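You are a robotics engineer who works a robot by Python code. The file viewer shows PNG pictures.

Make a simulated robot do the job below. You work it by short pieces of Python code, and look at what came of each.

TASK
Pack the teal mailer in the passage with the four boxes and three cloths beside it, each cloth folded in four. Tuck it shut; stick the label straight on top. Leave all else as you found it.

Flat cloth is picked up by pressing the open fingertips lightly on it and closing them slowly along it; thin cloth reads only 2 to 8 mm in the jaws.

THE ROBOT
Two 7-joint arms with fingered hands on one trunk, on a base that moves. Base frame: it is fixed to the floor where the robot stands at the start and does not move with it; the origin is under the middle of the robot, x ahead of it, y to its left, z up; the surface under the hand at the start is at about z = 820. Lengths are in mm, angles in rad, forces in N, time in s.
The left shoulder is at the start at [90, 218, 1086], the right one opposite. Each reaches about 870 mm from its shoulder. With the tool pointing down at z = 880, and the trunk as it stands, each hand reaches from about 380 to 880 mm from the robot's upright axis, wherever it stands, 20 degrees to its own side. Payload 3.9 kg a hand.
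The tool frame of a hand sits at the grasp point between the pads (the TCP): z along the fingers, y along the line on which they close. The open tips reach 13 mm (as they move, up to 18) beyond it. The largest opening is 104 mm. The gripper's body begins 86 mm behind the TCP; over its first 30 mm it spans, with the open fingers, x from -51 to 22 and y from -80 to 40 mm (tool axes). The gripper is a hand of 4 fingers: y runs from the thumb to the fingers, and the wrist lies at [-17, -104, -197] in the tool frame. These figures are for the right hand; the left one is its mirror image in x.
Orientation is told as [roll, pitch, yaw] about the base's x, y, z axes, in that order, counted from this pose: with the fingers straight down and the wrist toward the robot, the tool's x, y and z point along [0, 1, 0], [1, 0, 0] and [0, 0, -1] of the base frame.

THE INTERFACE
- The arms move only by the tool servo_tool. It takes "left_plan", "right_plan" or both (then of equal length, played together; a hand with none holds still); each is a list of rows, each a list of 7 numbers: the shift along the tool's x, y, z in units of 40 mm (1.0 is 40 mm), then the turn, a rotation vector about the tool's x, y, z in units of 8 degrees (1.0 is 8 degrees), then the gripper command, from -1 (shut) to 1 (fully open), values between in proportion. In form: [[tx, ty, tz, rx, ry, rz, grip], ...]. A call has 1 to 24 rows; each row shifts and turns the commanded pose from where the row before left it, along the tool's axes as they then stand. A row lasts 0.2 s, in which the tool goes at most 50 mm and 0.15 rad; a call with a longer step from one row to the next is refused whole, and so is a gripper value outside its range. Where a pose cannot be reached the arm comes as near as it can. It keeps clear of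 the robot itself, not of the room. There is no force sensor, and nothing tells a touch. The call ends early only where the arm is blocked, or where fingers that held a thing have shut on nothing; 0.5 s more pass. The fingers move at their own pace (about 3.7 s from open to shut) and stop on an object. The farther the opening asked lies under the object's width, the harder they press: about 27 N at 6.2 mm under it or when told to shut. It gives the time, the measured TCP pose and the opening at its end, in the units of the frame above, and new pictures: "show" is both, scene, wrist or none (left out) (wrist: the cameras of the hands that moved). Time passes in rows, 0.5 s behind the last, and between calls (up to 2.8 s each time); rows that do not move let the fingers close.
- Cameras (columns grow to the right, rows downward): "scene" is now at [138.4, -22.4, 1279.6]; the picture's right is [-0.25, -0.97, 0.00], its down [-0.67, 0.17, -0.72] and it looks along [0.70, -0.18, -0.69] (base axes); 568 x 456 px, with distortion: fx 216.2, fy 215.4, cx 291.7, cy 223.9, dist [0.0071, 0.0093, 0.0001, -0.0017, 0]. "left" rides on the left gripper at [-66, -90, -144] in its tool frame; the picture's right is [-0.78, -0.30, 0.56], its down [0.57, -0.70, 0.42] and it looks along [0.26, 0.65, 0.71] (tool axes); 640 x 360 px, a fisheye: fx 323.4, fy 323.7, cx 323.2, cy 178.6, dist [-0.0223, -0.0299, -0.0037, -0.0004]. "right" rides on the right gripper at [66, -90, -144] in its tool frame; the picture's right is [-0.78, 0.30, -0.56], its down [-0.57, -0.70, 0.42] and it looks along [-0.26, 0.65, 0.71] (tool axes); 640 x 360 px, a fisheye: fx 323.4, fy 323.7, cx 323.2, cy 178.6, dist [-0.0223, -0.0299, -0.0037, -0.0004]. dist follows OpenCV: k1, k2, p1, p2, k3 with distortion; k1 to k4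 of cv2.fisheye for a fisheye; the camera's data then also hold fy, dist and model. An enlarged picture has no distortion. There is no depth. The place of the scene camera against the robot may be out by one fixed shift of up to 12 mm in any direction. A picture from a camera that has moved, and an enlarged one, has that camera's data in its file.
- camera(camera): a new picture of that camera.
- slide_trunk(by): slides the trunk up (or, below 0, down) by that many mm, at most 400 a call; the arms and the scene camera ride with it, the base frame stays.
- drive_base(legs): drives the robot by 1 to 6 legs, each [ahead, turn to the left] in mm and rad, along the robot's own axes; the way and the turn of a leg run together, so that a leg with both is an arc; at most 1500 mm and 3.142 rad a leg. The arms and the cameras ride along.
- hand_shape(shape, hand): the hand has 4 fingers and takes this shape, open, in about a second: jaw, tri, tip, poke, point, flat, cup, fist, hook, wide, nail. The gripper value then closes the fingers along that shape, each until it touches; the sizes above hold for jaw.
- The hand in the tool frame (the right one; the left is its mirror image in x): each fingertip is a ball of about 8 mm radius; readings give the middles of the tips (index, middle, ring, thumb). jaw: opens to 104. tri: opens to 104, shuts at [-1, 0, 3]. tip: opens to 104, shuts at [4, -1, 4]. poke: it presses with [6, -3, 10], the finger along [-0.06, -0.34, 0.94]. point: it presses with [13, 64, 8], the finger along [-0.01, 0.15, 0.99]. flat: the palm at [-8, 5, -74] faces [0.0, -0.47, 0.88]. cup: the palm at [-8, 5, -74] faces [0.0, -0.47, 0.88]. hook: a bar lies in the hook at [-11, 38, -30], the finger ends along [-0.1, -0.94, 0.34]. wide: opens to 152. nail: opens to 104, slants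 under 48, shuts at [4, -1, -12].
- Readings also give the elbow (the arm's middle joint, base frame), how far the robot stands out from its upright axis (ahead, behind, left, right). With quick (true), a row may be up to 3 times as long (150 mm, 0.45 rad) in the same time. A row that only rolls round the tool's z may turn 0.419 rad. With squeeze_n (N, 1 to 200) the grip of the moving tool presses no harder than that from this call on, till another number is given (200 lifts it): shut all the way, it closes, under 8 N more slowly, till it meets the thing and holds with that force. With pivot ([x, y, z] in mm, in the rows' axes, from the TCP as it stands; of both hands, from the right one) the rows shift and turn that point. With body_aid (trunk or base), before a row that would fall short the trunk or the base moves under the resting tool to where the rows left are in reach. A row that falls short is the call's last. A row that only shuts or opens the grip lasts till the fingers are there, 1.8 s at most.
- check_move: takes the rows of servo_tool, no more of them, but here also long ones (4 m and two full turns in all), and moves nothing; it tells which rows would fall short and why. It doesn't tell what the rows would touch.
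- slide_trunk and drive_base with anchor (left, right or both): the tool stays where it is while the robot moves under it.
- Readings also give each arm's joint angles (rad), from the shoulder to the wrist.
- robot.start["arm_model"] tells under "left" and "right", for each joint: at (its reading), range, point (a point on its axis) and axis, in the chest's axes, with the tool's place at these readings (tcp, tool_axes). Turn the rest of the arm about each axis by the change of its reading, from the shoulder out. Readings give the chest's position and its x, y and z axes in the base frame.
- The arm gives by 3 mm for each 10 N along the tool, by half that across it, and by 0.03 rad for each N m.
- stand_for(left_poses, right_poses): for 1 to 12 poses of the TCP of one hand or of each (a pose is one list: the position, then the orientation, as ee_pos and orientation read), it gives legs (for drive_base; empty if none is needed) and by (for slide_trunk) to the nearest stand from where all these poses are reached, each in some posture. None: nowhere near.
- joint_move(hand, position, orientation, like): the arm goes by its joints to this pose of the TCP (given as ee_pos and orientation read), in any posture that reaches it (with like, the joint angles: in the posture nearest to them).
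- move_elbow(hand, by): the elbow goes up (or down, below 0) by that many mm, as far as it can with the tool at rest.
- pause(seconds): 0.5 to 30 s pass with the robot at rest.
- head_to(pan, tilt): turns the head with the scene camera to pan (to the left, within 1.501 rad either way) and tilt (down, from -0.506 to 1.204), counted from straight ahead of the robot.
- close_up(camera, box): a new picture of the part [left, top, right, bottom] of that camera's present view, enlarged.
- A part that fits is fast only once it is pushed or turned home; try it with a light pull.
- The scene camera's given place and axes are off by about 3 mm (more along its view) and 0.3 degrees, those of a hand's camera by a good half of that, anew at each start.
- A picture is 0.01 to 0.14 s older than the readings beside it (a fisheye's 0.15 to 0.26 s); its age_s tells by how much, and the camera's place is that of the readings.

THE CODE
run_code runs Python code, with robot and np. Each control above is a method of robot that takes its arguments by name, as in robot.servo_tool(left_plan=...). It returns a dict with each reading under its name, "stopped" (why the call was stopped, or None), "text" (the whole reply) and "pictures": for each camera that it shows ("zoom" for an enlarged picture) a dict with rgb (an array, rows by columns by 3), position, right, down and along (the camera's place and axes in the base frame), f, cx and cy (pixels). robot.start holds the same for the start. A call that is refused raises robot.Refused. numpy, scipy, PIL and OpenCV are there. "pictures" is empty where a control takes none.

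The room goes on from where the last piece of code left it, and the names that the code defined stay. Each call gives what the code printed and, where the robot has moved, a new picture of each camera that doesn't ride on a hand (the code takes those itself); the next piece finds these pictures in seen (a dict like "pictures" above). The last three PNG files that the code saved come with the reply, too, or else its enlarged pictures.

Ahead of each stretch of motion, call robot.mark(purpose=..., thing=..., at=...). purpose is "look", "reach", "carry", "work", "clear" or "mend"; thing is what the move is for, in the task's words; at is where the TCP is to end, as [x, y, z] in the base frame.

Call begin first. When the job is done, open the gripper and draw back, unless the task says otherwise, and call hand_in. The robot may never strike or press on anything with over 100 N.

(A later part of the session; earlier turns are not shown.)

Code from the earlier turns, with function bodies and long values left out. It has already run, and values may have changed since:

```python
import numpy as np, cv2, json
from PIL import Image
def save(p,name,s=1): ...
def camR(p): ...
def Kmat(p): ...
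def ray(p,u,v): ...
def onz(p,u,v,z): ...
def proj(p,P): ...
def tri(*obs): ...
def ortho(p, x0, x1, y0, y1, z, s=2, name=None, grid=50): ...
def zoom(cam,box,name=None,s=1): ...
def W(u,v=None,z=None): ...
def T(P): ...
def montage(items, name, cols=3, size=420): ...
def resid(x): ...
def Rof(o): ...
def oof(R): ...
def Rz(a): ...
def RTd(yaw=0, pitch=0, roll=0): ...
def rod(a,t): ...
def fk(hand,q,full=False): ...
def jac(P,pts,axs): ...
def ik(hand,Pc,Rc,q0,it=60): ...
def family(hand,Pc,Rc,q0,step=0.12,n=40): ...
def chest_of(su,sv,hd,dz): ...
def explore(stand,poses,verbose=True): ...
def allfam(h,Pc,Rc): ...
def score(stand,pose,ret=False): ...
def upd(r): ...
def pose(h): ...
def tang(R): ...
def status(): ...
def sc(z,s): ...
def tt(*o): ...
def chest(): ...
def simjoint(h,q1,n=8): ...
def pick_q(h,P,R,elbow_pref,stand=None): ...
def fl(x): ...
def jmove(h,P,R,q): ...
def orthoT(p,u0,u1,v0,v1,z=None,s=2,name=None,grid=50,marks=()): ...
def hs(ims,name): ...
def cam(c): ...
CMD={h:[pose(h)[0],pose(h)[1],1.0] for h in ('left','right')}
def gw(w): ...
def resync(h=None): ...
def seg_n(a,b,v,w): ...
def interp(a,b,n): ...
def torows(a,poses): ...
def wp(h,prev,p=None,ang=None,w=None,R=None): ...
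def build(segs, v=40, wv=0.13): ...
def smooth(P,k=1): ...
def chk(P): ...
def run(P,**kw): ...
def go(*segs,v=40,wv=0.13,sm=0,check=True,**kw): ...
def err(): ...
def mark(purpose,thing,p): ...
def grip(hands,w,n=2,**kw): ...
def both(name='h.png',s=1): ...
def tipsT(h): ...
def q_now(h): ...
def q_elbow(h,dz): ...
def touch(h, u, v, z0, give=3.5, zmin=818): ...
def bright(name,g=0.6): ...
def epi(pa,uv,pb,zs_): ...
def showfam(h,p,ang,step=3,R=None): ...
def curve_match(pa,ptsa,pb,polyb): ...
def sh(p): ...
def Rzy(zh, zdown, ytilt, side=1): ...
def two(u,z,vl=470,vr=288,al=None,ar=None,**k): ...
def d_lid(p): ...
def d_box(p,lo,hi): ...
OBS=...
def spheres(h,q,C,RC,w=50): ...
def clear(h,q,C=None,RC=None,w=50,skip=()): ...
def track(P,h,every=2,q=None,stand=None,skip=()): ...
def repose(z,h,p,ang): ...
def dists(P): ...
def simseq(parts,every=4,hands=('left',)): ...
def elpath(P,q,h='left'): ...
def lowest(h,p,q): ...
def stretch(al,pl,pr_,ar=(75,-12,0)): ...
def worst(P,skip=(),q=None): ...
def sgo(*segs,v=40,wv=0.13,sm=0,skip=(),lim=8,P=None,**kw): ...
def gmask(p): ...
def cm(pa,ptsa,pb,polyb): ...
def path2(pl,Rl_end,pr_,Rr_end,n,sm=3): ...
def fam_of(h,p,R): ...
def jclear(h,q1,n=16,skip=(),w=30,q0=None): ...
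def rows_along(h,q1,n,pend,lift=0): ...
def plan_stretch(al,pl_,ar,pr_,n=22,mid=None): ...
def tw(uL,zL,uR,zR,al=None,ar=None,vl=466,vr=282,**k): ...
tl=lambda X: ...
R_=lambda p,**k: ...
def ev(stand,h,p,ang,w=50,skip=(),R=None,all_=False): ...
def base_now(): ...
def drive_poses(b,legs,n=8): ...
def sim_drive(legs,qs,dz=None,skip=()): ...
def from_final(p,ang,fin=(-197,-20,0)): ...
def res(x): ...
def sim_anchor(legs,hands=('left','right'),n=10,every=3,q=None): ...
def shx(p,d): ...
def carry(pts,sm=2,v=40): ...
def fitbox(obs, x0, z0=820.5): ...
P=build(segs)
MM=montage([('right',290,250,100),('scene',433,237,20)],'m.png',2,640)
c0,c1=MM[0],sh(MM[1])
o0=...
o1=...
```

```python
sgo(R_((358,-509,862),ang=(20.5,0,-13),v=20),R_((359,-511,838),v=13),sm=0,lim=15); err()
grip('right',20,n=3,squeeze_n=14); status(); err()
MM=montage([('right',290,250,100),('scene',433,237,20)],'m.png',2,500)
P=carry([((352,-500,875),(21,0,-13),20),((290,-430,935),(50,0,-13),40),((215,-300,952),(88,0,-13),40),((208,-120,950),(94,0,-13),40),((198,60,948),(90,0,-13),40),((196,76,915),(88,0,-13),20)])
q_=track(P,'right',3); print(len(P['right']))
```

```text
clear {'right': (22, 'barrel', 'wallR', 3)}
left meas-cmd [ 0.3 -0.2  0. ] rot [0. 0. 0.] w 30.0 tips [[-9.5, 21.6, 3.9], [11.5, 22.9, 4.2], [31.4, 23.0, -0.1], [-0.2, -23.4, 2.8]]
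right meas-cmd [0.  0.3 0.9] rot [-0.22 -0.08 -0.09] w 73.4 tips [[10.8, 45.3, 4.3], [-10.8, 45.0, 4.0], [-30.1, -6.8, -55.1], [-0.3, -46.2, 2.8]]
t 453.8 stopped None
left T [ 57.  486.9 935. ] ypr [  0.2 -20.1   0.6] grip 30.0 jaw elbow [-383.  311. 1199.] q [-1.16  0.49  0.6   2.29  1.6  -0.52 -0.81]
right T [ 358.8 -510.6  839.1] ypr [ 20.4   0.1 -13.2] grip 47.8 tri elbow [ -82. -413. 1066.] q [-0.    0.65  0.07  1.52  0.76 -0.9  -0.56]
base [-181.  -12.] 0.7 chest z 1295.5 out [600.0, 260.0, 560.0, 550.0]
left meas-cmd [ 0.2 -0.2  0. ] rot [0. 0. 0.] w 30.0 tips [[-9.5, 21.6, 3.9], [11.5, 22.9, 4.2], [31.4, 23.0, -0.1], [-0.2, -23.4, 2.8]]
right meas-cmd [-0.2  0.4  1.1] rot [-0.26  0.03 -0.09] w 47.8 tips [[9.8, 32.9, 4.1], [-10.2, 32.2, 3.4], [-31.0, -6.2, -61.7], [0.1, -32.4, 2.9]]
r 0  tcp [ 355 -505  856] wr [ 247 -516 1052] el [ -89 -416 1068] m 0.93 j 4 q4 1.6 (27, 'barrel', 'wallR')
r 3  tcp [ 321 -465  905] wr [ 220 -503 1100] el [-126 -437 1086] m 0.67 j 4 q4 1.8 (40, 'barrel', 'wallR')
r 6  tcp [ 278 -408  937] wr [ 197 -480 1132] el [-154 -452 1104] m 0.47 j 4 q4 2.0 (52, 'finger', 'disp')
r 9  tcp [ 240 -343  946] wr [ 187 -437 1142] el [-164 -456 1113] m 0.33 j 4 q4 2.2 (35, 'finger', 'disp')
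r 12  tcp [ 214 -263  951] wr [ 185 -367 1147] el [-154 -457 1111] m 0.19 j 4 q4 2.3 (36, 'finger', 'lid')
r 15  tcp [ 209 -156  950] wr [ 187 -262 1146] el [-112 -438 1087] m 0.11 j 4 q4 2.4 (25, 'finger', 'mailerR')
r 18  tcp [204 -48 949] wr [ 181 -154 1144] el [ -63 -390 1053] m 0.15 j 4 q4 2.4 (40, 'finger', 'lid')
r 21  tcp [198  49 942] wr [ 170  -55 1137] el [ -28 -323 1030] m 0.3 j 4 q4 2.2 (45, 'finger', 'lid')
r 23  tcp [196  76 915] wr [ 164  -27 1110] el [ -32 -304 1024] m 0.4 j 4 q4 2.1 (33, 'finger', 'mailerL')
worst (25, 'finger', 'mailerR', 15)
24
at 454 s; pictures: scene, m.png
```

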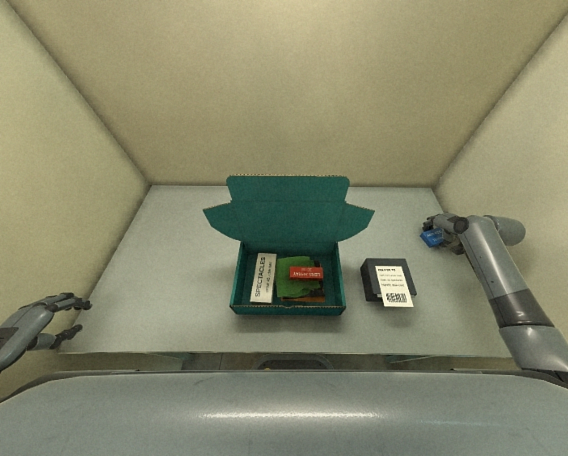

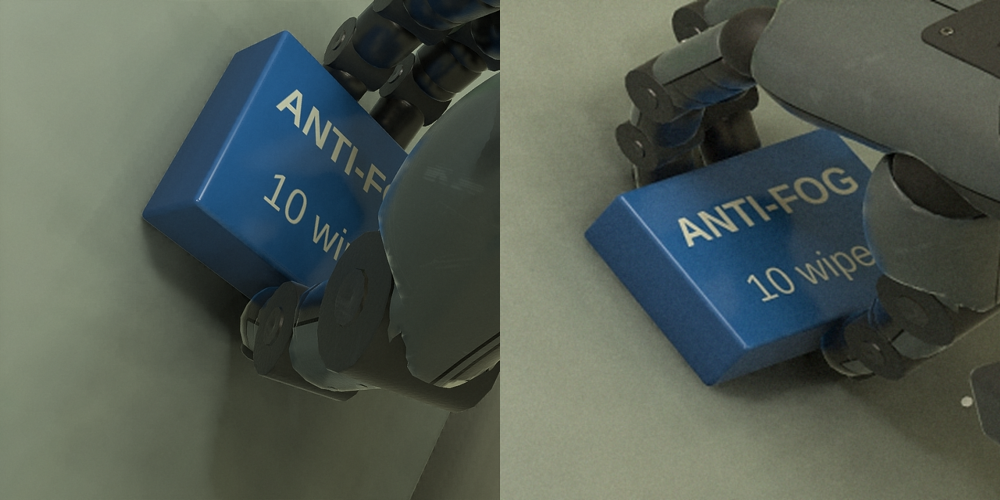

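```python
mark('carry','blue box',(196,76,884))
sgo(P=P,lim=15); status(); err()
z=zoom('scene',[215,205,365,325],'z.png',1.5); MM=montage([('right',270,220,120)],'m.png',1,600)
zS=sh(sc(z,1.5))
```

```text
clear {'right': (25, 'finger', 'mailerR', 15)}
t 459.2 stopped None
left T [ 57.  486.8 935. ] ypr [  0.2 -20.1   0.6] grip 30.0 jaw elbow [-383.  311. 1199.] q [-1.16  0.49  0.6   2.29  1.6  -0.52 -0.81]
right T [195.4  76.5 915.3] ypr [ 88.1   0.2 -12.9] grip 47.8 tri elbow [ -36. -299. 1022.] q [ 0.19  0.31 -0.96  2.1   0.42 -1.25 -0.46]
base [-181.  -12.] 0.7 chest z 1295.9 out [420.0, 260.0, 560.0, 360.0]
left meas-cmd [ 0.2 -0.3  0. ] rot [0. 0. 0.] w 30.0 tips [[-9.5, 21.6, 3.9], [11.5, 22.9, 4.2], [31.4, 23.0, -0.1], [-0.2, -23.4, 2.8]]
right meas-cmd [-0.6  0.5  0.3] rot [-0.23  0.12  0.07] w 47.8 tips [[9.8, 32.9, 4.1], [-10.2, 32.2, 3.4], [-30.3, -4.1, -64.5], [0.1, -32.4, 2.9]]
at 459 s; pictures: scene, z.png, m.png
```

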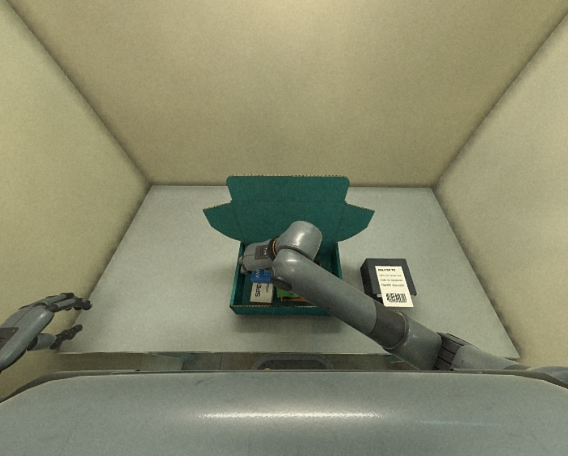

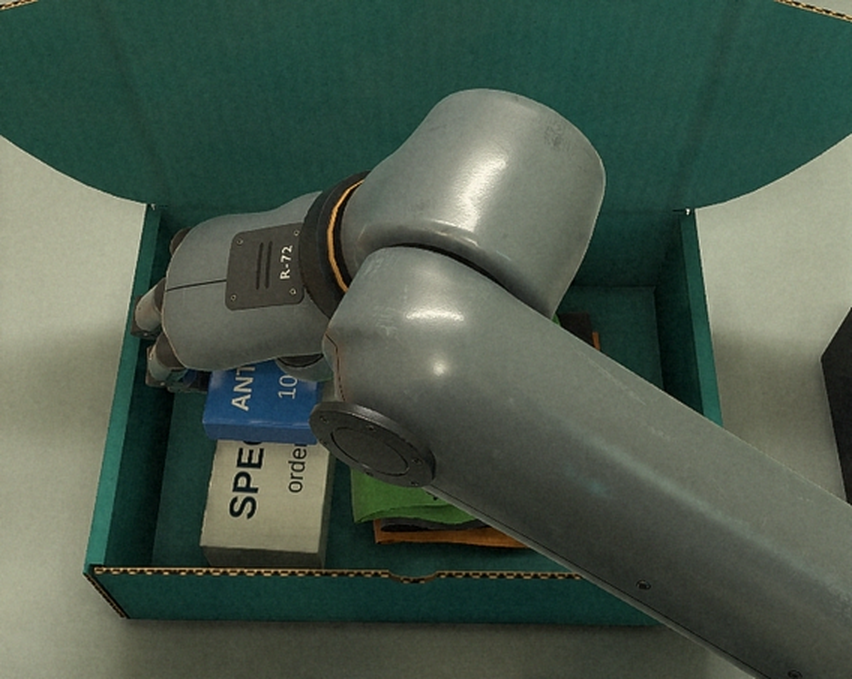

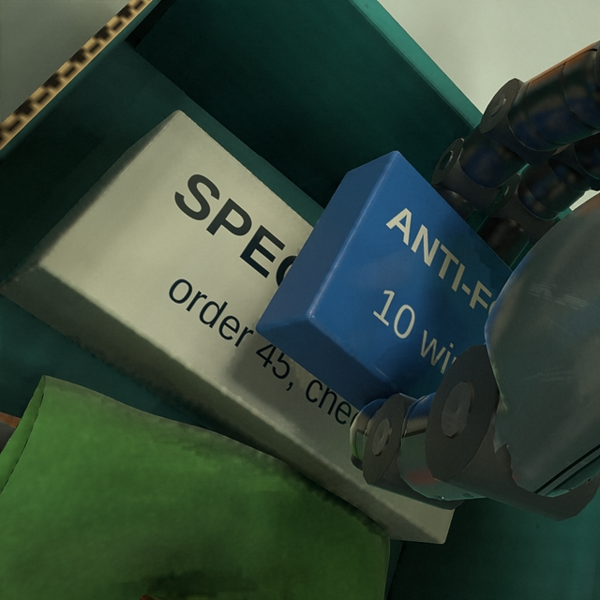

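```python
print(tt((zS,200,547),(MM[0],183,108)),tt((zS,317,552),(MM[0],38,262)))
mark('carry','blue box',(200,75,884))
sgo(R_((200,75,892),v=12),R_((200,75,886),v=4),dict(right={},n=1),lim=3); err()
if pose('right')[0][2]-CMD['right'][0][2]<1.3:
    sgo(R_((200,75,882),n=2),lim=3); err()
```

```text
(array([117.2, 109.9, 861.3]), [0.4, 0.4]) (array([115.4,  51.2, 856.9]), [0.9, 0.9])
clear {'right': (23, 'finger', 'mailerL', 3)}
left meas-cmd [ 0.3 -0.2 -0.1] rot [0. 0. 0.] w 30.0 tips [[-9.5, 21.6, 3.9], [11.5, 22.9, 4.2], [31.4, 23.0, -0.1], [-0.2, -23.4, 2.8]]
right meas-cmd [0.  0.2 0.5] rot [-0.23  0.12  0.19] w 47.8 tips [[9.8, 32.9, 4.1], [-10.2, 32.2, 3.4], [-30.3, -4.1, -64.5], [0.1, -32.4, 2.9]]
clear {'right': (23, 'finger', 'mailerL', 0)}
left meas-cmd [ 0.3 -0.2 -0.1] rot [0. 0. 0.] w 30.0 tips [[-9.5, 21.6, 3.9], [11.5, 22.9, 4.2], [31.4, 23.0, -0.1], [-0.2, -23.4, 2.8]]
right meas-cmd [0.1 0.4 0.1] rot [-0.11  0.11  0.07] w 47.8 tips [[9.8, 32.9, 4.1], [-10.2, 32.2, 3.4], [-30.3, -4.1, -64.5], [0.1, -32.4, 2.9]]
at 461 s; pictures: scene
```

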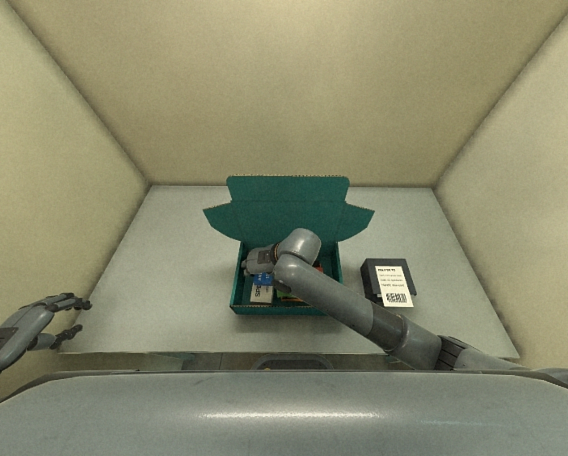

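```python
sgo(R_((200,76,877.5),n=2),lim=3); err()
MM=montage([('right',270,220,120),('scene',262,282,24)],'m.png',2,600)
```

```text
clear {'right': (20, 'finger', 'mailerL', 1)}
left meas-cmd [ 0.  -0.3  0.2] rot [0. 0. 0.] w 30.0 tips [[-9.5, 21.6, 3.9], [11.5, 22.9, 4.2], [31.4, 23.0, -0.1], [-0.2, -23.4, 2.8]]
right meas-cmd [0.4 0.5 2.1] rot [-0.12 -0.12  0.13] w 47.8 tips [[10.1, 32.3, 4.5], [-10.2, 32.2, 3.4], [-30.3, -4.1, -64.5], [0.1, -32.4, 2.9]]
at 462 s; pictures: scene, m.png
```

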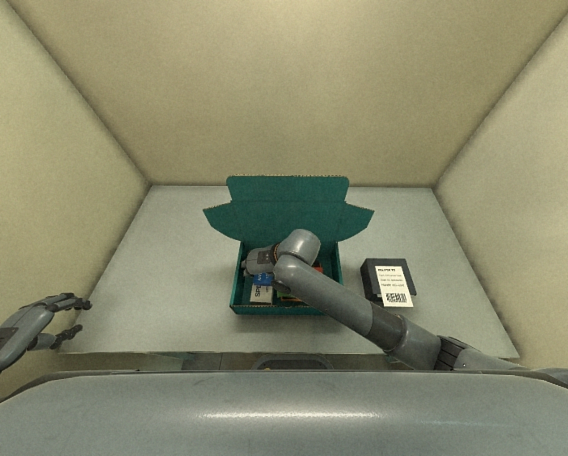

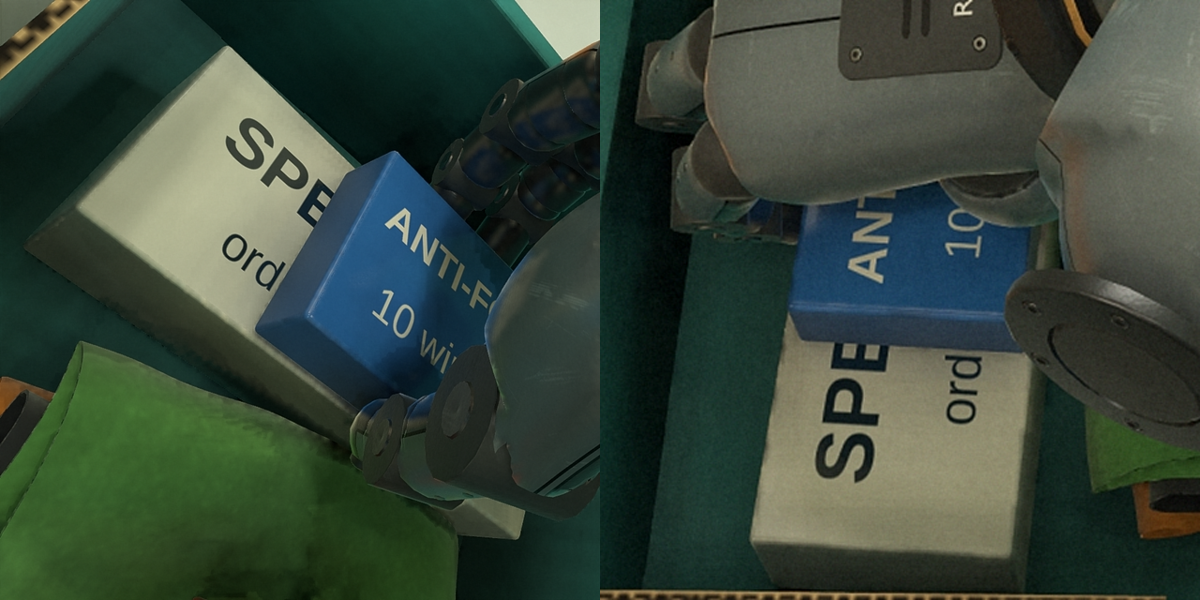

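```python
mark('clear','blue box',(195,50,950))
sgo(R_((200,75,879.5),w=60,n=2),dict(right={},n=1),R_((198,72,915),v=20),R_((195,50,950),v=30),lim=3)
Pr=build([R_((190,-100,975),ang=(60,0,20)),R_((190,-230,995),ang=(20,0,60)),R_((215,-285,995),ang=(-5,0,80),w=80)]); smooth(Pr,2); print(len(Pr['right'])); track(Pr,'right',3)
L_=lambda p,**k: dict(left=dict(p=p,**{a:b for a,b in k.items() if a in('ang','w','R')}),**{a:b for a,b in k.items() if a in('v','n')})
Pl=build([L_((250,400,960),ang=(-35,-10,0)),L_((405,300,935),ang=(-80,0,0),w=104),L_((414,175,890),ang=(-93,0,0))]); smooth(Pl,2); print(len(Pl['left'])); track(Pl,'left',2);
```

```text
clear {'right': (3, 'finger', 'mailerL', 1)}
19
r 0  tcp [194  25 954] wr [ 173  -82 1149] el [ -47 -325 1026] m 0.24 j 4 q4 2.3 (45, 'finger', 'lid')
r 3  tcp [192 -50 967] wr [ 197 -170 1155] el [ -80 -345 1028] m 0.17 j 4 q4 2.3 (24, 'palm', 'lid')
r 6  tcp [ 190 -116  977] wr [ 208 -261 1146] el [-112 -351 1028] m 0.18 j 4 q4 2.3 (10, 'palm', 'lid')
r 9  tcp [ 190 -165  985] wr [ 193 -344 1118] el [-148 -341 1026] m 0.24 j 4 q4 2.3 (8, 'palm', 'lid')
r 12  tcp [ 190 -213  992] wr [ 165 -413 1088] el [-171 -328 1025] m 0.31 j 4 q4 2.2 (22, 'finger', 'lid')
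r 15  tcp [ 200 -252  995] wr [ 129 -456 1051] el [-188 -304 1022] m 0.39 j 4 q4 2.1 (41, 'finger', 'lid')
r 18  tcp [ 215 -285  995] wr [  94 -472 1013] el [-198 -273 1019] m 0.44 j 4 q4 2.1 (58, 'finger', 'disp')
worst (8, 'palm', 'lid', 8)
17
l 0  tcp [ 89 473 939] wr [ -70  502 1093] el [-367  343 1197] m 0.05 j 1 q4 2.3 (44, 'barrel', 'wallL')
l 2  tcp [153 444 948] wr [  13  502 1111] el [-316  402 1190] m 0.21 j 1 q4 2.3 (43, 'barrel', 'wallL')
l 4  tcp [217 415 955] wr [ 101  497 1127] el [-244  450 1187] m 0.37 j 4 q4 2.1 (48, 'barrel', 'wallL')
l 6  tcp [272 386 956] wr [ 182  485 1135] el [-167  475 1187] m 0.51 j 4 q4 2.0 (60, 'barrel', 'wallL')
l 8  tcp [316 357 949] wr [ 255  465 1135] el [ -95  475 1178] m 0.68 j 4 q4 1.8 (65, 'upper', 'wallL')
l 10  tcp [361 329 942] wr [ 329  439 1134] el [ -22  453 1165] m 0.82 j 6 q4 1.6 (87, 'upper', 'wallL')
l 12  tcp [398 294 932] wr [ 396  399 1129] el [  45  417 1162] m 0.66 j 6 q4 1.4 (101, 'finger', 'lid')
l 14  tcp [410 238 912] wr [ 420  343 1109] el [  72  386 1151] m 0.65 j 6 q4 1.3 (89, 'fore', 'lid')
l 16  tcp [414 175 890] wr [ 436  278 1087] el [  95  351 1142] m 0.66 j 6 q4 1.2 (41, 'fore', 'lid')
worst (41, 'fore', 'lid', 16)
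at 463 s; pictures: scene
```

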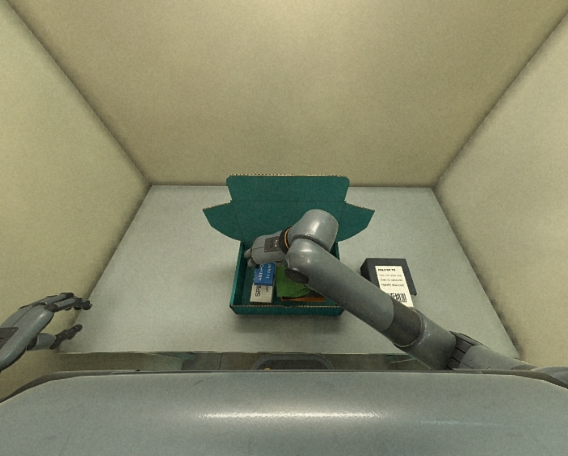

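```python
mark('reach','yellow box',(414,160,836))
upd(robot.hand_shape(shape='tri',hand='left')); resync('left'); CMD['left'][2]=1.0
Pr=build([R_((176,-100,975),ang=(52,0,15)),R_((176,-230,995),ang=(15,0,55)),R_((215,-285,995),ang=(-5,0,80),w=80)]); smooth(Pr,2)
Pl=build([L_((250,400,960),ang=(-35,-10,0)),L_((405,300,935),ang=(-80,0,0),w=104),L_((412,170,885),ang=(-93,0,0))],v=36); smooth(Pl,2)
def merge(*Ps):
    P={}; [P.update(p) for p in Ps]; n=max(len(v) for v in P.values())
    return {h:v+[list(v[-1]) for _ in range(n-len(v))] for h,v in P.items()}
sgo(P=merge(Pr,Pl),lim=15); status(); err()
MM=montage([('left',360,240,110)],'m.png',1,760)
```

```text
clear {'right': (29, 'palm', 'lid', 8), 'left': (35, 'fore', 'lid', 16)}
t 469.2 stopped None
left T [412.2 169.7 886.1] ypr [-93.1   0.1   0.1] grip 95.3 tri elbow [  90.  337. 1125.] q [ 0.67  0.59 -0.52  1.24  1.43 -1.4  -1.28]
right T [ 215.4 -285.1  995.4] ypr [-5.  -0.2 80.3] grip 81.1 tri elbow [-218. -309. 1034.] q [-0.44  0.22  0.47  2.06  1.77 -1.28  0.14]
base [-181.  -12.] 0.7 chest z 1296.1 out [670.0, 240.0, 430.0, 520.0]
left meas-cmd [ 0.2 -0.3  1.1] rot [ 0.11 -0.12 -0.1 ] w 95.3 tips [[-11.9, 56.8, 2.9], [10.8, 60.2, 3.6], [29.3, -7.0, -54.1], [0.3, -59.8, 1.4]]
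right meas-cmd [ 0.4 -0.1  0.4] rot [ 0.25 -0.25 -0.03] w 81.1 tips [[10.4, 47.4, 3.6], [-11.1, 47.4, 4.2], [-29.9, -6.7, -53.8], [0.3, -48.9, 2.6]]
at 470 s; pictures: scene, m.png
```

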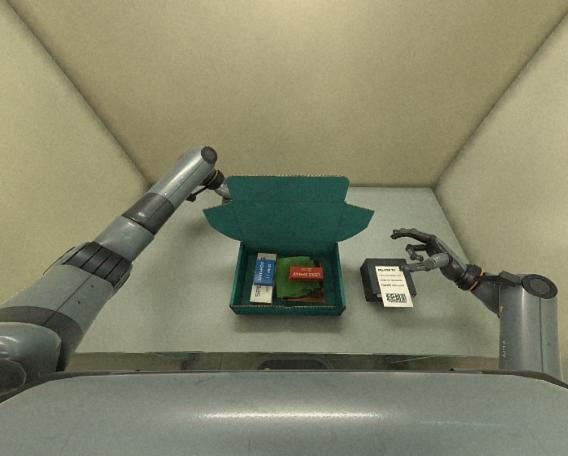

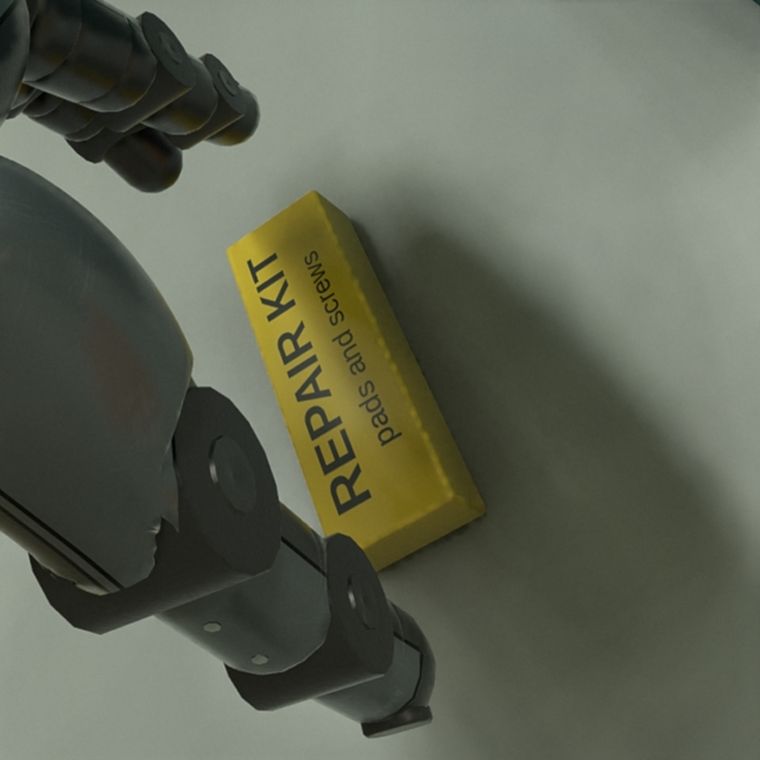

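```python
import inspect
status()
print(OBS)
```

```text
t 469.2 stopped None
left T [412.2 169.7 886.1] ypr [-93.1   0.1   0.1] grip 95.3 tri elbow [  90.  337. 1125.] q [ 0.67  0.59 -0.52  1.24  1.43 -1.4  -1.28]
right T [ 215.4 -285.1  995.4] ypr [-5.  -0.2 80.3] grip 81.1 tri elbow [-218. -309. 1034.] q [-0.44  0.22  0.47  2.06  1.77 -1.28  0.14]
base [-181.  -12.] 0.7 chest z 1296.1 out [670.0, 240.0, 430.0, 520.0]
{'lid': <function d_lid at 0x7f1691c2a5c0>, 'mailerF': <function <lambda> at 0x7f1691c2a980>, 'mailerB': <function <lambda> at 0x7f1691c2a2a0>, 'mailerL': <function <lambda> at 0x7f1691c29f80>, 'mailerR': <function <lambda> at 0x7f1691c2a840>, 'disp': <function <lambda> at 0x7f1691c8d580>, 'wallL': <function <lambda> at 0x7f1691c2a700>, 'wallR': <function <lambda> at 0x7f1691c296c0>, 'wallB': <function <lambda> at 0x7f1691c29b20>}
at 470 s; pictures: none, as the robot has not moved
```

```python
obs=[(MM[0],(1,-1,1),(227,249))]
s=cam('scene'); l=cam('left')
save(s,'a.png') if False else None
Image.fromarray(np.asarray(MM[0]['rgb']).astype(np.uint8)).save('b.png')
Image.fromarray(np.asarray(s['rgb']).astype(np.uint8)).resize((1136,912),Image.BICUBIC).save('a.png')
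```

```text
at 472 s; pictures: b.png, a.png
```

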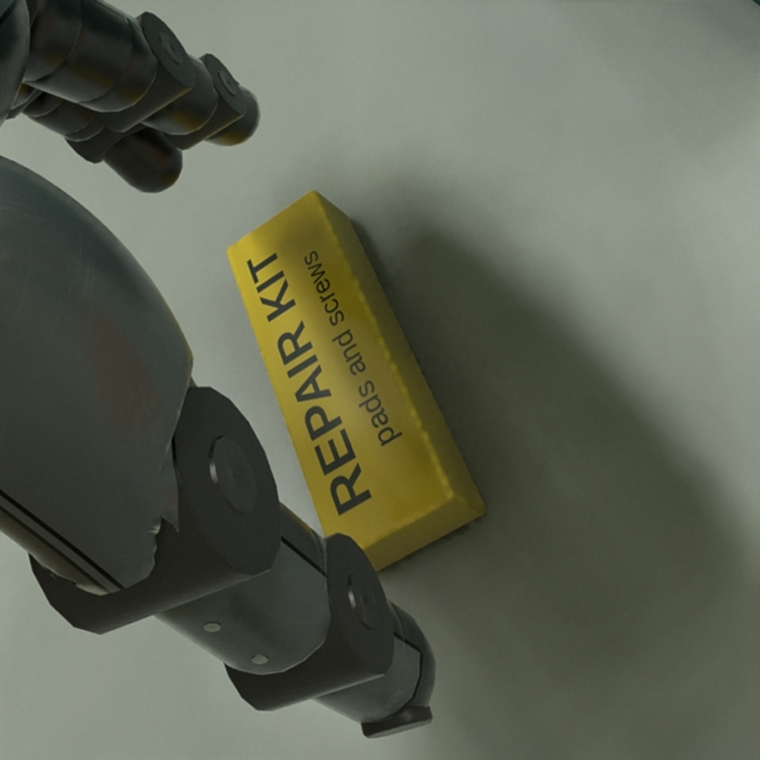

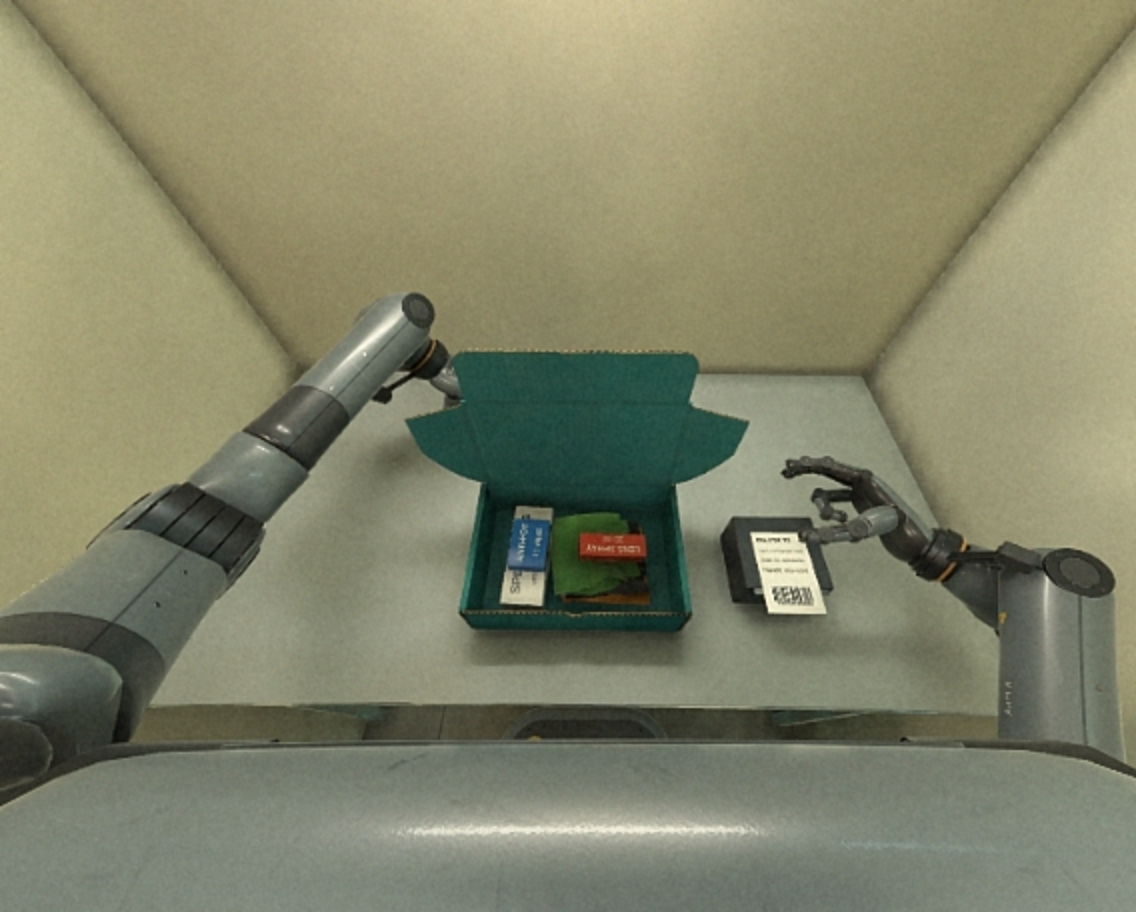

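```python
c=MM[0]
obs=[(c,(-1,-1,1),(227,249)),(c,(-1,1,1),(313,190)),(c,(1,1,1),(457,497)),(c,(-1,1,0),(350,218)),(c,(1,1,0),(486,513))]
print(fitbox(obs,[415,158,87,89,30,18]))
for z0 in (820.5,823,826): print(z0,fitbox(obs,[415,158,87,89,30,18],z0))
# tips in picture
Pp,Rr=CMD['left'][0],CMD['left'][1]
for n,t in dict(idx=(-12,59,3),mid=(11,60,4),th=(0,-60,1)).items(): print(n,proj(c,(Pp+Rr@np.array(t))[None]).round(0),T(Pp+Rr@np.array(t)).round(0))
```

```text
(array([417.4, 156.2,  86.1,  85.5,  29.5,  19.1]), np.float64(2.6))
820.5 (array([417.4, 156.2,  86.1,  85.5,  29.5,  19.1]), np.float64(2.6))
823 (array([416.6, 157.4,  86.1,  84.5,  29.2,  18.9]), np.float64(2.6))
826 (array([415.7, 159. ,  86.1,  83.3,  28.7,  18.6]), np.float64(2.6))
idx [[228. 102.]] [397. 112. 882.]
mid [[155. 158.]] [420. 110. 881.]
th [[385. 667.]] [415. 230. 884.]
at 472 s; pictures: none, as the robot has not moved
```

```python
P=build([L_((416.5,158,862),ang=(-93.8,0,0),v=18),L_((416.5,158,836),v=13)])
track(P,'left',1); print(chk(P))
```

```text
l 0  tcp [414 164 874] wr [ 437  267 1070] el [  94  328 1124] m 0.62 j 6 q4 1.2 (19, 'fore', 'lid')
l 1  tcp [416 158 862] wr [ 440  261 1059] el [  98  319 1123] m 0.64 j 6 q4 1.1 (11, 'fore', 'lid')
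l 2  tcp [416 158 849] wr [ 440  261 1046] el [ 100  314 1121] m 0.66 j 6 q4 1.1 (6, 'fore', 'lid')
l 3  tcp [416 158 836] wr [ 440  261 1033] el [ 102  308 1120] m 0.67 j 6 q4 1.0 (3, 'fore', 'lid')
worst (3, 'fore', 'lid', 3)
every row is in reach
at 474 s; pictures: scene
```

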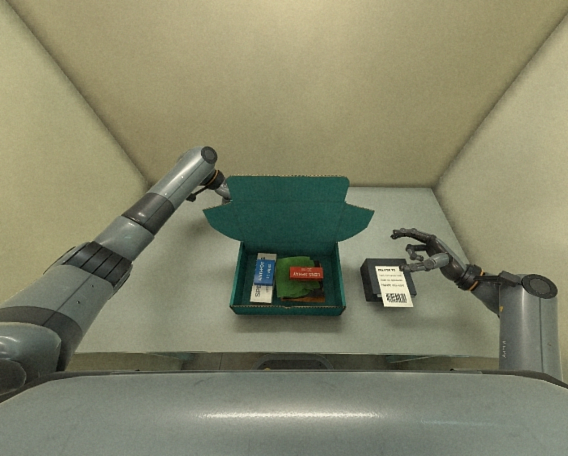

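```python
for pit in (0,-2,-3,-4,-5):
    P=build([L_((416.5,158,862),ang=(-93.8,pit,0),v=18),L_((416.5,158,836),v=13)]); print(pit,worst(P))
fam,E=fam_of('left',(416.5,158,836),RTd(-93.8,0,0))
C,RC=chest()
for q,e in zip(fam,E):
    if e[2]>1080 and e[1]>250: print(e.round(0),q.round(2),clear('left',q,C,RC,104))
```

```text
0 {'left': (3, 'fore', 'lid', 3)}
-2 {'left': (7, 'fore', 'lid', 3)}
-3 {'left': (9, 'fore', 'lid', 3)}
-4 {'left': (11, 'fore', 'lid', 3)}
-5 {'left': (12, 'fore', 'lid', 3)}
[ 176.  293. 1259.] [ 1.34  0.62 -1.95  0.87  2.83 -0.9  -1.77] (53, 'cam', 'lid')
[ 172.  301. 1254.] [ 1.31  0.65 -1.87  0.9   2.72 -0.9  -1.72] (53, 'cam', 'lid')
[ 168.  308. 1248.] [ 1.27  0.67 -1.78  0.92  2.62 -0.91 -1.68] (53, 'cam', 'lid')
[ 163.  316. 1241.] [ 1.23  0.69 -1.69  0.94  2.52 -0.92 -1.63] (52, 'fore', 'lid')
[ 159.  322. 1233.] [ 1.18  0.7  -1.61  0.96  2.42 -0.93 -1.59] (49, 'fore', 'lid')
[ 153.  327. 1225.] [ 1.14  0.71 -1.51  0.98  2.32 -0.95 -1.55] (45, 'fore', 'lid')
[ 148.  331. 1215.] [ 1.09  0.72 -1.42  1.    2.22 -0.97 -1.52] (41, 'fore', 'lid')
[ 142.  335. 1205.] [ 1.04  0.72 -1.33  1.01  2.13 -1.   -1.48] (38, 'fore', 'lid')
[ 137.  336. 1195.] [ 0.99  0.71 -1.23  1.02  2.03 -1.03 -1.46] (33, 'fore', 'lid')
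[ 131.  337. 1183.] [ 0.94  0.69 -1.14  1.03  1.94 -1.07 -1.43] (29, 'fore', 'lid')
[ 125.  336. 1172.] [ 0.89  0.67 -1.04  1.04  1.85 -1.11 -1.42] (25, 'fore', 'lid')
[ 120.  333. 1161.] [ 0.85  0.65 -0.94  1.04  1.76 -1.15 -1.4 ] (20, 'fore', 'lid')
[ 114.  329. 1149.] [ 0.8   0.62 -0.84  1.04  1.67 -1.2  -1.39] (16, 'fore', 'lid')
[ 109.  323. 1139.] [ 0.77  0.58 -0.75  1.04  1.58 -1.25 -1.39] (11, 'fore', 'lid')
[ 105.  315. 1128.] [ 0.73  0.53 -0.65  1.04  1.49 -1.29 -1.39] (7, 'fore', 'lid')
[ 101.  307. 1119.] [ 0.7   0.49 -0.56  1.03  1.4  -1.34 -1.4 ] (2, 'fore', 'lid')
[  98.  296. 1110.] [ 0.68  0.44 -0.46  1.02  1.31 -1.39 -1.41] (-3, 'fore', 'lid')
[  96.  285. 1103.] [ 0.66  0.38 -0.37  1.02  1.22 -1.43 -1.43] (-10, 'fore', 'lid')
[  94.  273. 1097.] [ 0.65  0.33 -0.28  1.01  1.13 -1.48 -1.45] (-17, 'fore', 'lid')
[  93.  261. 1093.] [ 0.65  0.27 -0.19  0.99  1.03 -1.51 -1.48] (-23, 'fore', 'lid')
[ 175.  295. 1257.] [ 1.37  0.6  -2.49  0.88  0.36  0.9   0.89] (53, 'cam', 'lid')
[ 171.  302. 1251.] [ 1.34  0.62 -2.4   0.86  0.26  0.9   0.94] (53, 'cam', 'lid')
[ 167.  308. 1244.] [ 1.3   0.64 -2.32  0.84  0.15  0.91  0.98] (53, 'cam', 'lid')
[ 164.  313. 1237.] [ 1.27  0.66 -2.23  0.81  0.05  0.92  1.02] (53, 'cam', 'lid')
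[ 160.  317. 1230.] [ 1.23  0.67 -2.14  0.79 -0.06  0.93  1.06] (53, 'cam', 'lid')
[ 156.  320. 1222.] [ 1.19  0.68 -2.04  0.77 -0.16  0.95  1.1 ] (53, 'cam', 'lid')
[ 152.  322. 1215.] [ 1.16  0.68 -1.95  0.75 -0.26  0.96  1.13] (53, 'cam', 'lid')
[ 149.  324. 1208.] [ 1.12  0.68 -1.85  0.73 -0.36  0.98  1.17] (53, 'cam', 'lid')
[ 145.  325. 1200.] [ 1.08  0.68 -1.76  0.71 -0.46  1.    1.19] (53, 'cam', 'lid')
[ 142.  325. 1193.] [ 1.05  0.67 -1.66  0.69 -0.56  1.03  1.22] (53, 'cam', 'lid')
[ 139.  325. 1186.] [ 1.01  0.67 -1.56  0.67 -0.66  1.05  1.24] (53, 'cam', 'lid')
[ 136.  324. 1179.] [ 0.98  0.65 -1.46  0.65 -0.76  1.08  1.26] (53, 'cam', 'lid')
[ 133.  323. 1173.] [ 0.95  0.64 -1.36  0.64 -0.86  1.1   1.28] (53, 'cam', 'lid')
[ 130.  321. 1167.] [ 0.92  0.63 -1.26  0.62 -0.96  1.13  1.3 ] (53, 'cam', 'lid')
[ 127.  318. 1160.] [ 0.89  0.61 -1.15  0.61 -1.06  1.16  1.31] (53, 'cam', 'lid')
[ 125.  316. 1155.] [ 0.86  0.59 -1.05  0.6  -1.16  1.18  1.32] (53, 'cam', 'lid')
[ 122.  313. 1149.] [ 0.84  0.57 -0.95  0.6  -1.26  1.21  1.33] (53, 'cam', 'lid')
[ 120.  310. 1144.] [ 0.82  0.55 -0.84  0.59 -1.36  1.24  1.33] (53, 'cam', 'lid')
[ 118.  306. 1139.] [ 0.8   0.52 -0.74  0.58 -1.46  1.27  1.34] (53, 'cam', 'lid')
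[ 116.  302. 1134.] [ 0.78  0.5  -0.64  0.58 -1.56  1.29  1.34] (53, 'cam', 'lid')
[ 114.  298. 1129.] [ 0.76  0.47 -0.54  0.58 -1.66  1.32  1.34] (51, 'fore', 'lid')
[ 112.  294. 1125.] [ 0.74  0.44 -0.43  0.58 -1.76  1.35  1.33] (48, 'fore', 'lid')
[ 110.  289. 1121.] [ 0.73  0.41 -0.33  0.59 -1.86  1.38  1.33] (44, 'fore', 'lid')
[ 109.  284. 1117.] [ 0.72  0.38 -0.23  0.59 -1.96  1.4   1.32] (41, 'fore', 'lid')
[ 107.  278. 1113.] [ 0.71  0.35 -0.13  0.6  -2.06  1.43  1.31] (37, 'fore', 'lid')
[ 106.  272. 1109.] [ 0.7   0.31 -0.03  0.61 -2.16  1.46  1.3 ] (33, 'fore', 'lid')
[ 105.  266. 1106.] [ 0.7   0.28  0.07  0.62 -2.26  1.49  1.29] (29, 'fore', 'lid')
[ 104.  259. 1103.] [ 0.69  0.24  0.17  0.63 -2.36  1.51  1.27] (25, 'fore', 'lid')
[ 103.  252. 1100.] [ 0.69  0.21  0.27  0.65 -2.46  1.54  1.25] (20, 'fore', 'lid')
at 474 s; pictures: none, as the robot has not moved
```

```python
mark('reach','yellow box',(416.5,158,836))
sgo(L_((416.5,158,862),ang=(-93.8,-2.5,0),v=18),L_((416.5,158,836),v=13),lim=6)
status(); print(err())
l=cam('left'); MM=montage([('left',330,200,110)],'b.png',1,760)
```

```text
clear {'left': (8, 'fore', 'lid', 3)}
t 475.5 stopped None
left T [417.2 157.  836.8] ypr [-94.   -2.6   0. ] grip 95.3 tri elbow [ 103.  306. 1120.] q [ 0.71  0.49 -0.54  1.    1.45 -1.35 -1.44]
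right T [ 215.5 -284.8  995.1] ypr [-4.9 -0.2 80.1] grip 81.1 tri elbow [-218. -309. 1034.] q [-0.44  0.22  0.47  2.06  1.77 -1.28  0.14]
base [-181.  -12.] 0.7 chest z 1296.1 out [670.0, 240.0, 400.0, 520.0]
left meas-cmd [ 0.7 -1.   0.8] rot [-0.14  0.01 -0.21] w 95.3 tips [[-11.9, 56.8, 2.9], [10.8, 60.2, 3.6], [29.3, -7.0, -54.1], [0.3, -59.8, 1.4]]
right meas-cmd [0.5 0.2 0.1] rot [ 0.08 -0.24  0.08] w 81.1 tips [[10.4, 47.4, 3.6], [-11.1, 47.4, 4.2], [-29.9, -6.7, -53.8], [0.3, -48.9, 2.6]]
None
at 476 s; pictures: scene, b.png
```

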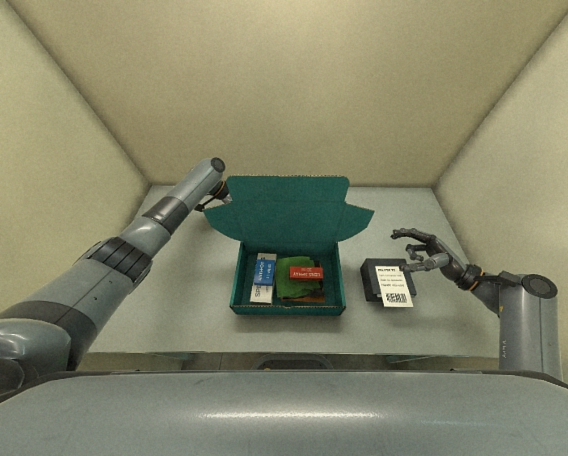

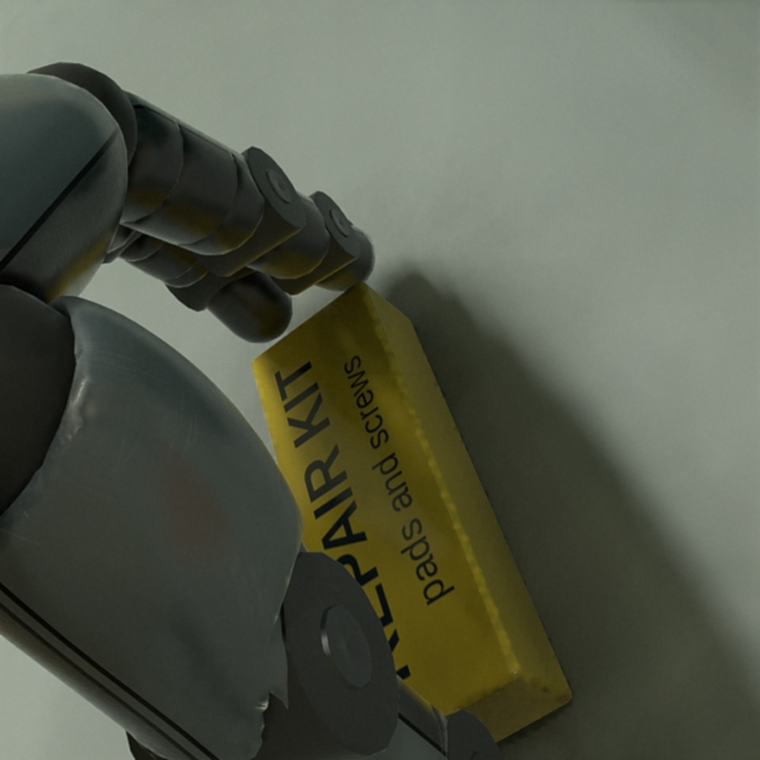

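```python
c2=MM[0]
obs2=[(c2,(-1,-1,1),(253,360)),(c2,(-1,1,1),(360,280)),(c2,(1,1,1),(520,678)),(c2,(-1,1,0),(412,325)),(c2,(1,1,0),(572,700))]
for z0 in (818,820.5,823,826): print(z0,fitbox(obs2,[415,158,87,89,30,18],z0),fitbox(obs+obs2,[415,158,87,89,30,18],z0))
Pp,Rr=W(*pose('left')[0]),CMD['left'][1]
for n,t in dict(idx=(-12,57,3),mid=(11,60,4),th=(0,-60,1)).items(): print(n,proj(c2,(Pp+Rr@np.array(t))[None]).round(0),T(Pp+Rr@np.array(t)).round(0))
```

```text
818 (array([418.2, 155. ,  85.6,  86.1,  29.4,  19.4]), np.float64(1.9)) (array([418.2, 154.9,  85.7,  86.3,  29.6,  19.4]), np.float64(4.5))
820.5 (array([417.2, 156.6,  85.6,  84.7,  28.9,  19.1]), np.float64(1.9)) (array([417.3, 156.4,  85.7,  85.1,  29.2,  19. ]), np.float64(3.8))
823 (array([416.3, 158.2,  85.6,  83.4,  28.4,  18.8]), np.float64(1.9)) (array([416.5, 157.8,  85.7,  84. ,  28.8,  18.6]), np.float64(3.8))
826 (array([415.2, 160.2,  85.6,  81.7,  27.9,  18.4]), np.float64(1.9)) (array([415.5, 159.5,  85.8,  82.6,  28.3,  18.2]), np.float64(4.7))
idx [[-638.  739.]] [906. -68. 836.]
mid [[-659.  756.]] [929. -72. 835.]
th [[-772. 1066.]] [926.  48. 833.]
at 476 s; pictures: none, as the robot has not moved
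```

```python
sgo(L_((416.8,157.5,833.3),ang=(-94,-1.8,0),w=98,n=1),lim=3,squeeze_n=14)
r=grip('left',0,2,squeeze_n=14); status(); err()
l=cam('left'); MM=montage([('left',330,200,110)],'b.png',1,760)
```

```text
clear {'left': (5, 'fore', 'lid', 0)}
t 480.3 stopped None
left T [417.2 156.8 833.8] ypr [-94.   -2.1   0. ] grip 85.2 tri elbow [ 104.  304. 1120.] q [ 0.71  0.48 -0.55  0.99  1.44 -1.34 -1.44]
right T [ 215.4 -284.8  995.2] ypr [-4.9 -0.2 80.1] grip 81.1 tri elbow [-218. -309. 1034.] q [-0.44  0.22  0.47  2.06  1.77 -1.28  0.14]
base [-181.  -12.] 0.7 chest z 1296.1 out [670.0, 240.0, 390.0, 520.0]
left meas-cmd [ 0.4 -0.7  0.5] rot [-0.32  0.02 -0.01] w 85.2 tips [[-10.7, 50.5, 3.5], [11.3, 52.2, 4.0], [30.7, -6.7, -61.8], [1.4, -49.4, 3.3]]
right meas-cmd [0.4 0.2 0.2] rot [ 0.08 -0.24  0.08] w 81.1 tips [[10.4, 47.4, 3.6], [-11.1, 47.4, 4.2], [-29.9, -6.7, -53.8], [0.3, -48.9, 2.6]]
at 480 s; pictures: scene, b.png
```

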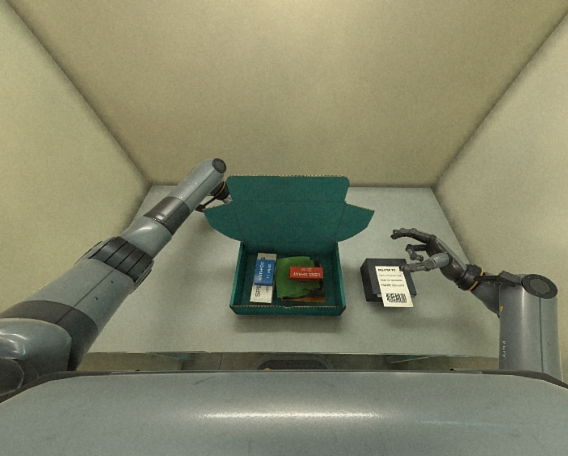

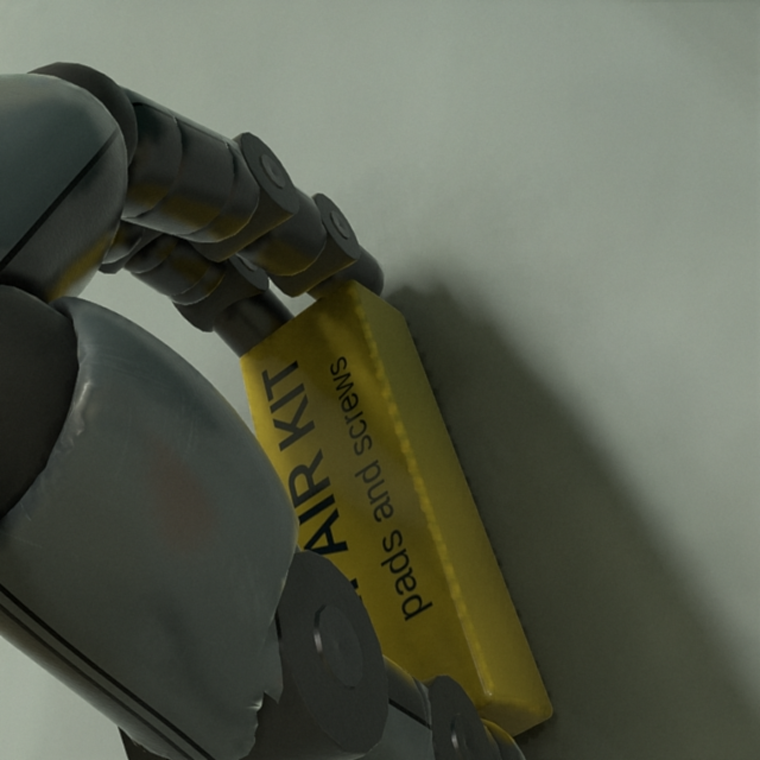

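```python
segs=[L_((417,162,870),ang=(-94,-2,0),v=18),L_((410,240,925),ang=(-92,-1,0),v=35),L_((360,315,955),ang=(-88,0,0)),L_((285,325,965),ang=(-85,0,0)),L_((205,285,970),ang=(-85,0,0)),L_((165,170,965),ang=(-88,0,0)),L_((158,20,950),ang=(-90,0,0)),L_((156,-32,915),ang=(-90,0,0),v=25)]
P=smooth(build(segs),2); q=track(P,'left',2); print(chk(P))
PY=P
```

```text
l 0  tcp [417 159 846] wr [ 441  268 1039] el [ 101  311 1121] m 0.65 j 6 q4 1.0 (10, 'fore', 'lid')
l 2  tcp [416 171 872] wr [ 441  281 1065] el [  96  327 1125] m 0.6 j 6 q4 1.1 (27, 'fore', 'lid')
l 4  tcp [411 214 906] wr [ 433  322 1100] el [  84  356 1134] m 0.54 j 6 q4 1.2 (67, 'fore', 'lid')
l 6  tcp [392 265 934] wr [ 410  371 1130] el [  58  391 1142] m 0.49 j 6 q4 1.4 (85, 'palm', 'lid')
l 8  tcp [352 308 953] wr [ 365  413 1150] el [  13  426 1147] m 0.48 j 6 q4 1.5 (65, 'finger', 'lid')
l 10  tcp [289 318 964] wr [ 297  424 1160] el [ -55  455 1153] m 0.54 j 6 q4 1.8 (49, 'finger', 'lid')
l 12  tcp [233 297 968] wr [ 240  403 1165] el [-107  466 1160] m 0.45 j 4 q4 2.1 (35, 'finger', 'lid')
l 14  tcp [196 255 969] wr [ 205  361 1165] el [-132  466 1160] m 0.26 j 4 q4 2.2 (37, 'palm', 'lid')
l 16  tcp [176 198 966] wr [ 187  303 1163] el [-128  461 1152] m 0.13 j 4 q4 2.4 (56, 'finger', 'mailerL')
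l 18  tcp [164 132 961] wr [ 178  237 1158] el [-103  449 1132] m 0.06 j 4 q4 2.5 (36, 'thumb', 'mailerL')
l 20  tcp [160  59 953] wr [ 176  163 1150] el [ -63  417 1100] m 0.08 j 4 q4 2.4 (53, 'barrel', 'lid')
l 22  tcp [157   4 938] wr [ 174  108 1134] el [ -38  383 1075] m 0.15 j 4 q4 2.4 (48, 'barrel', 'lid')
l 24  tcp [156 -32 915] wr [ 173   72 1112] el [ -28  356 1060] m 0.25 j 4 q4 2.3 (44, 'finger', 'mailerF')
worst (10, 'fore', 'lid', 0)
every row is in reach
at 480 s; pictures: scene
```

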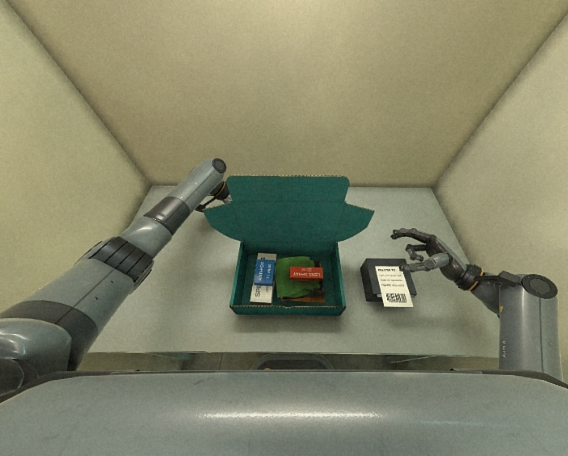

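```python
segs=[L_((417,162,870),ang=(-94,-2,0),v=18),L_((410,240,920),ang=(-92,-1,0),v=35),L_((360,315,945),ang=(-88,0,0)),L_((285,325,952),ang=(-86,0,0)),L_((210,280,955),ang=(-86,0,0)),L_((175,170,955),ang=(-88,-1,0)),L_((162,20,945),ang=(-90,-2,0)),L_((156,-32,905),ang=(-90,-2,0),v=25)]
mark('carry','yellow box',(156,-32,862))
sgo(*segs,sm=2); status(); err()
l=cam('left'); save(l,'b.png',1.5)
zoom('scene',(215,235,355,325),'a.png')
```

```text
clear {'left': (10, 'fore', 'lid', 0)}
t 485.6 stopped None
left T [156.  -33.3 906.3] ypr [-90.   -2.1   0.2] grip 84.7 tri elbow [ -41.  355. 1054.] q [ 0.19  0.61 -0.88  2.25  0.84 -1.21 -0.46]
right T [ 215.4 -285.   995.2] ypr [-4.9 -0.2 80.1] grip 81.1 tri elbow [-218. -309. 1033.] q [-0.44  0.22  0.47  2.06  1.77 -1.28  0.14]
base [-181.  -12.] 0.7 chest z 1295.1 out [470.0, 240.0, 440.0, 520.0]
left meas-cmd [ 0.  -1.3  1.3] rot [-0.12 -0.23  0.01] w 84.7 tips [[-10.7, 50.5, 3.5], [10.6, 50.9, 3.6], [30.4, -4.6, -64.0], [0.2, -49.2, 3.2]]
right meas-cmd [ 0.4 -0.   0.2] rot [ 0.08 -0.24  0.08] w 81.1 tips [[10.4, 47.4, 3.6], [-11.1, 47.4, 4.2], [-29.9, -6.7, -53.8], [0.3, -48.9, 2.6]]
at 486 s; pictures: scene, b.png, a.png
```

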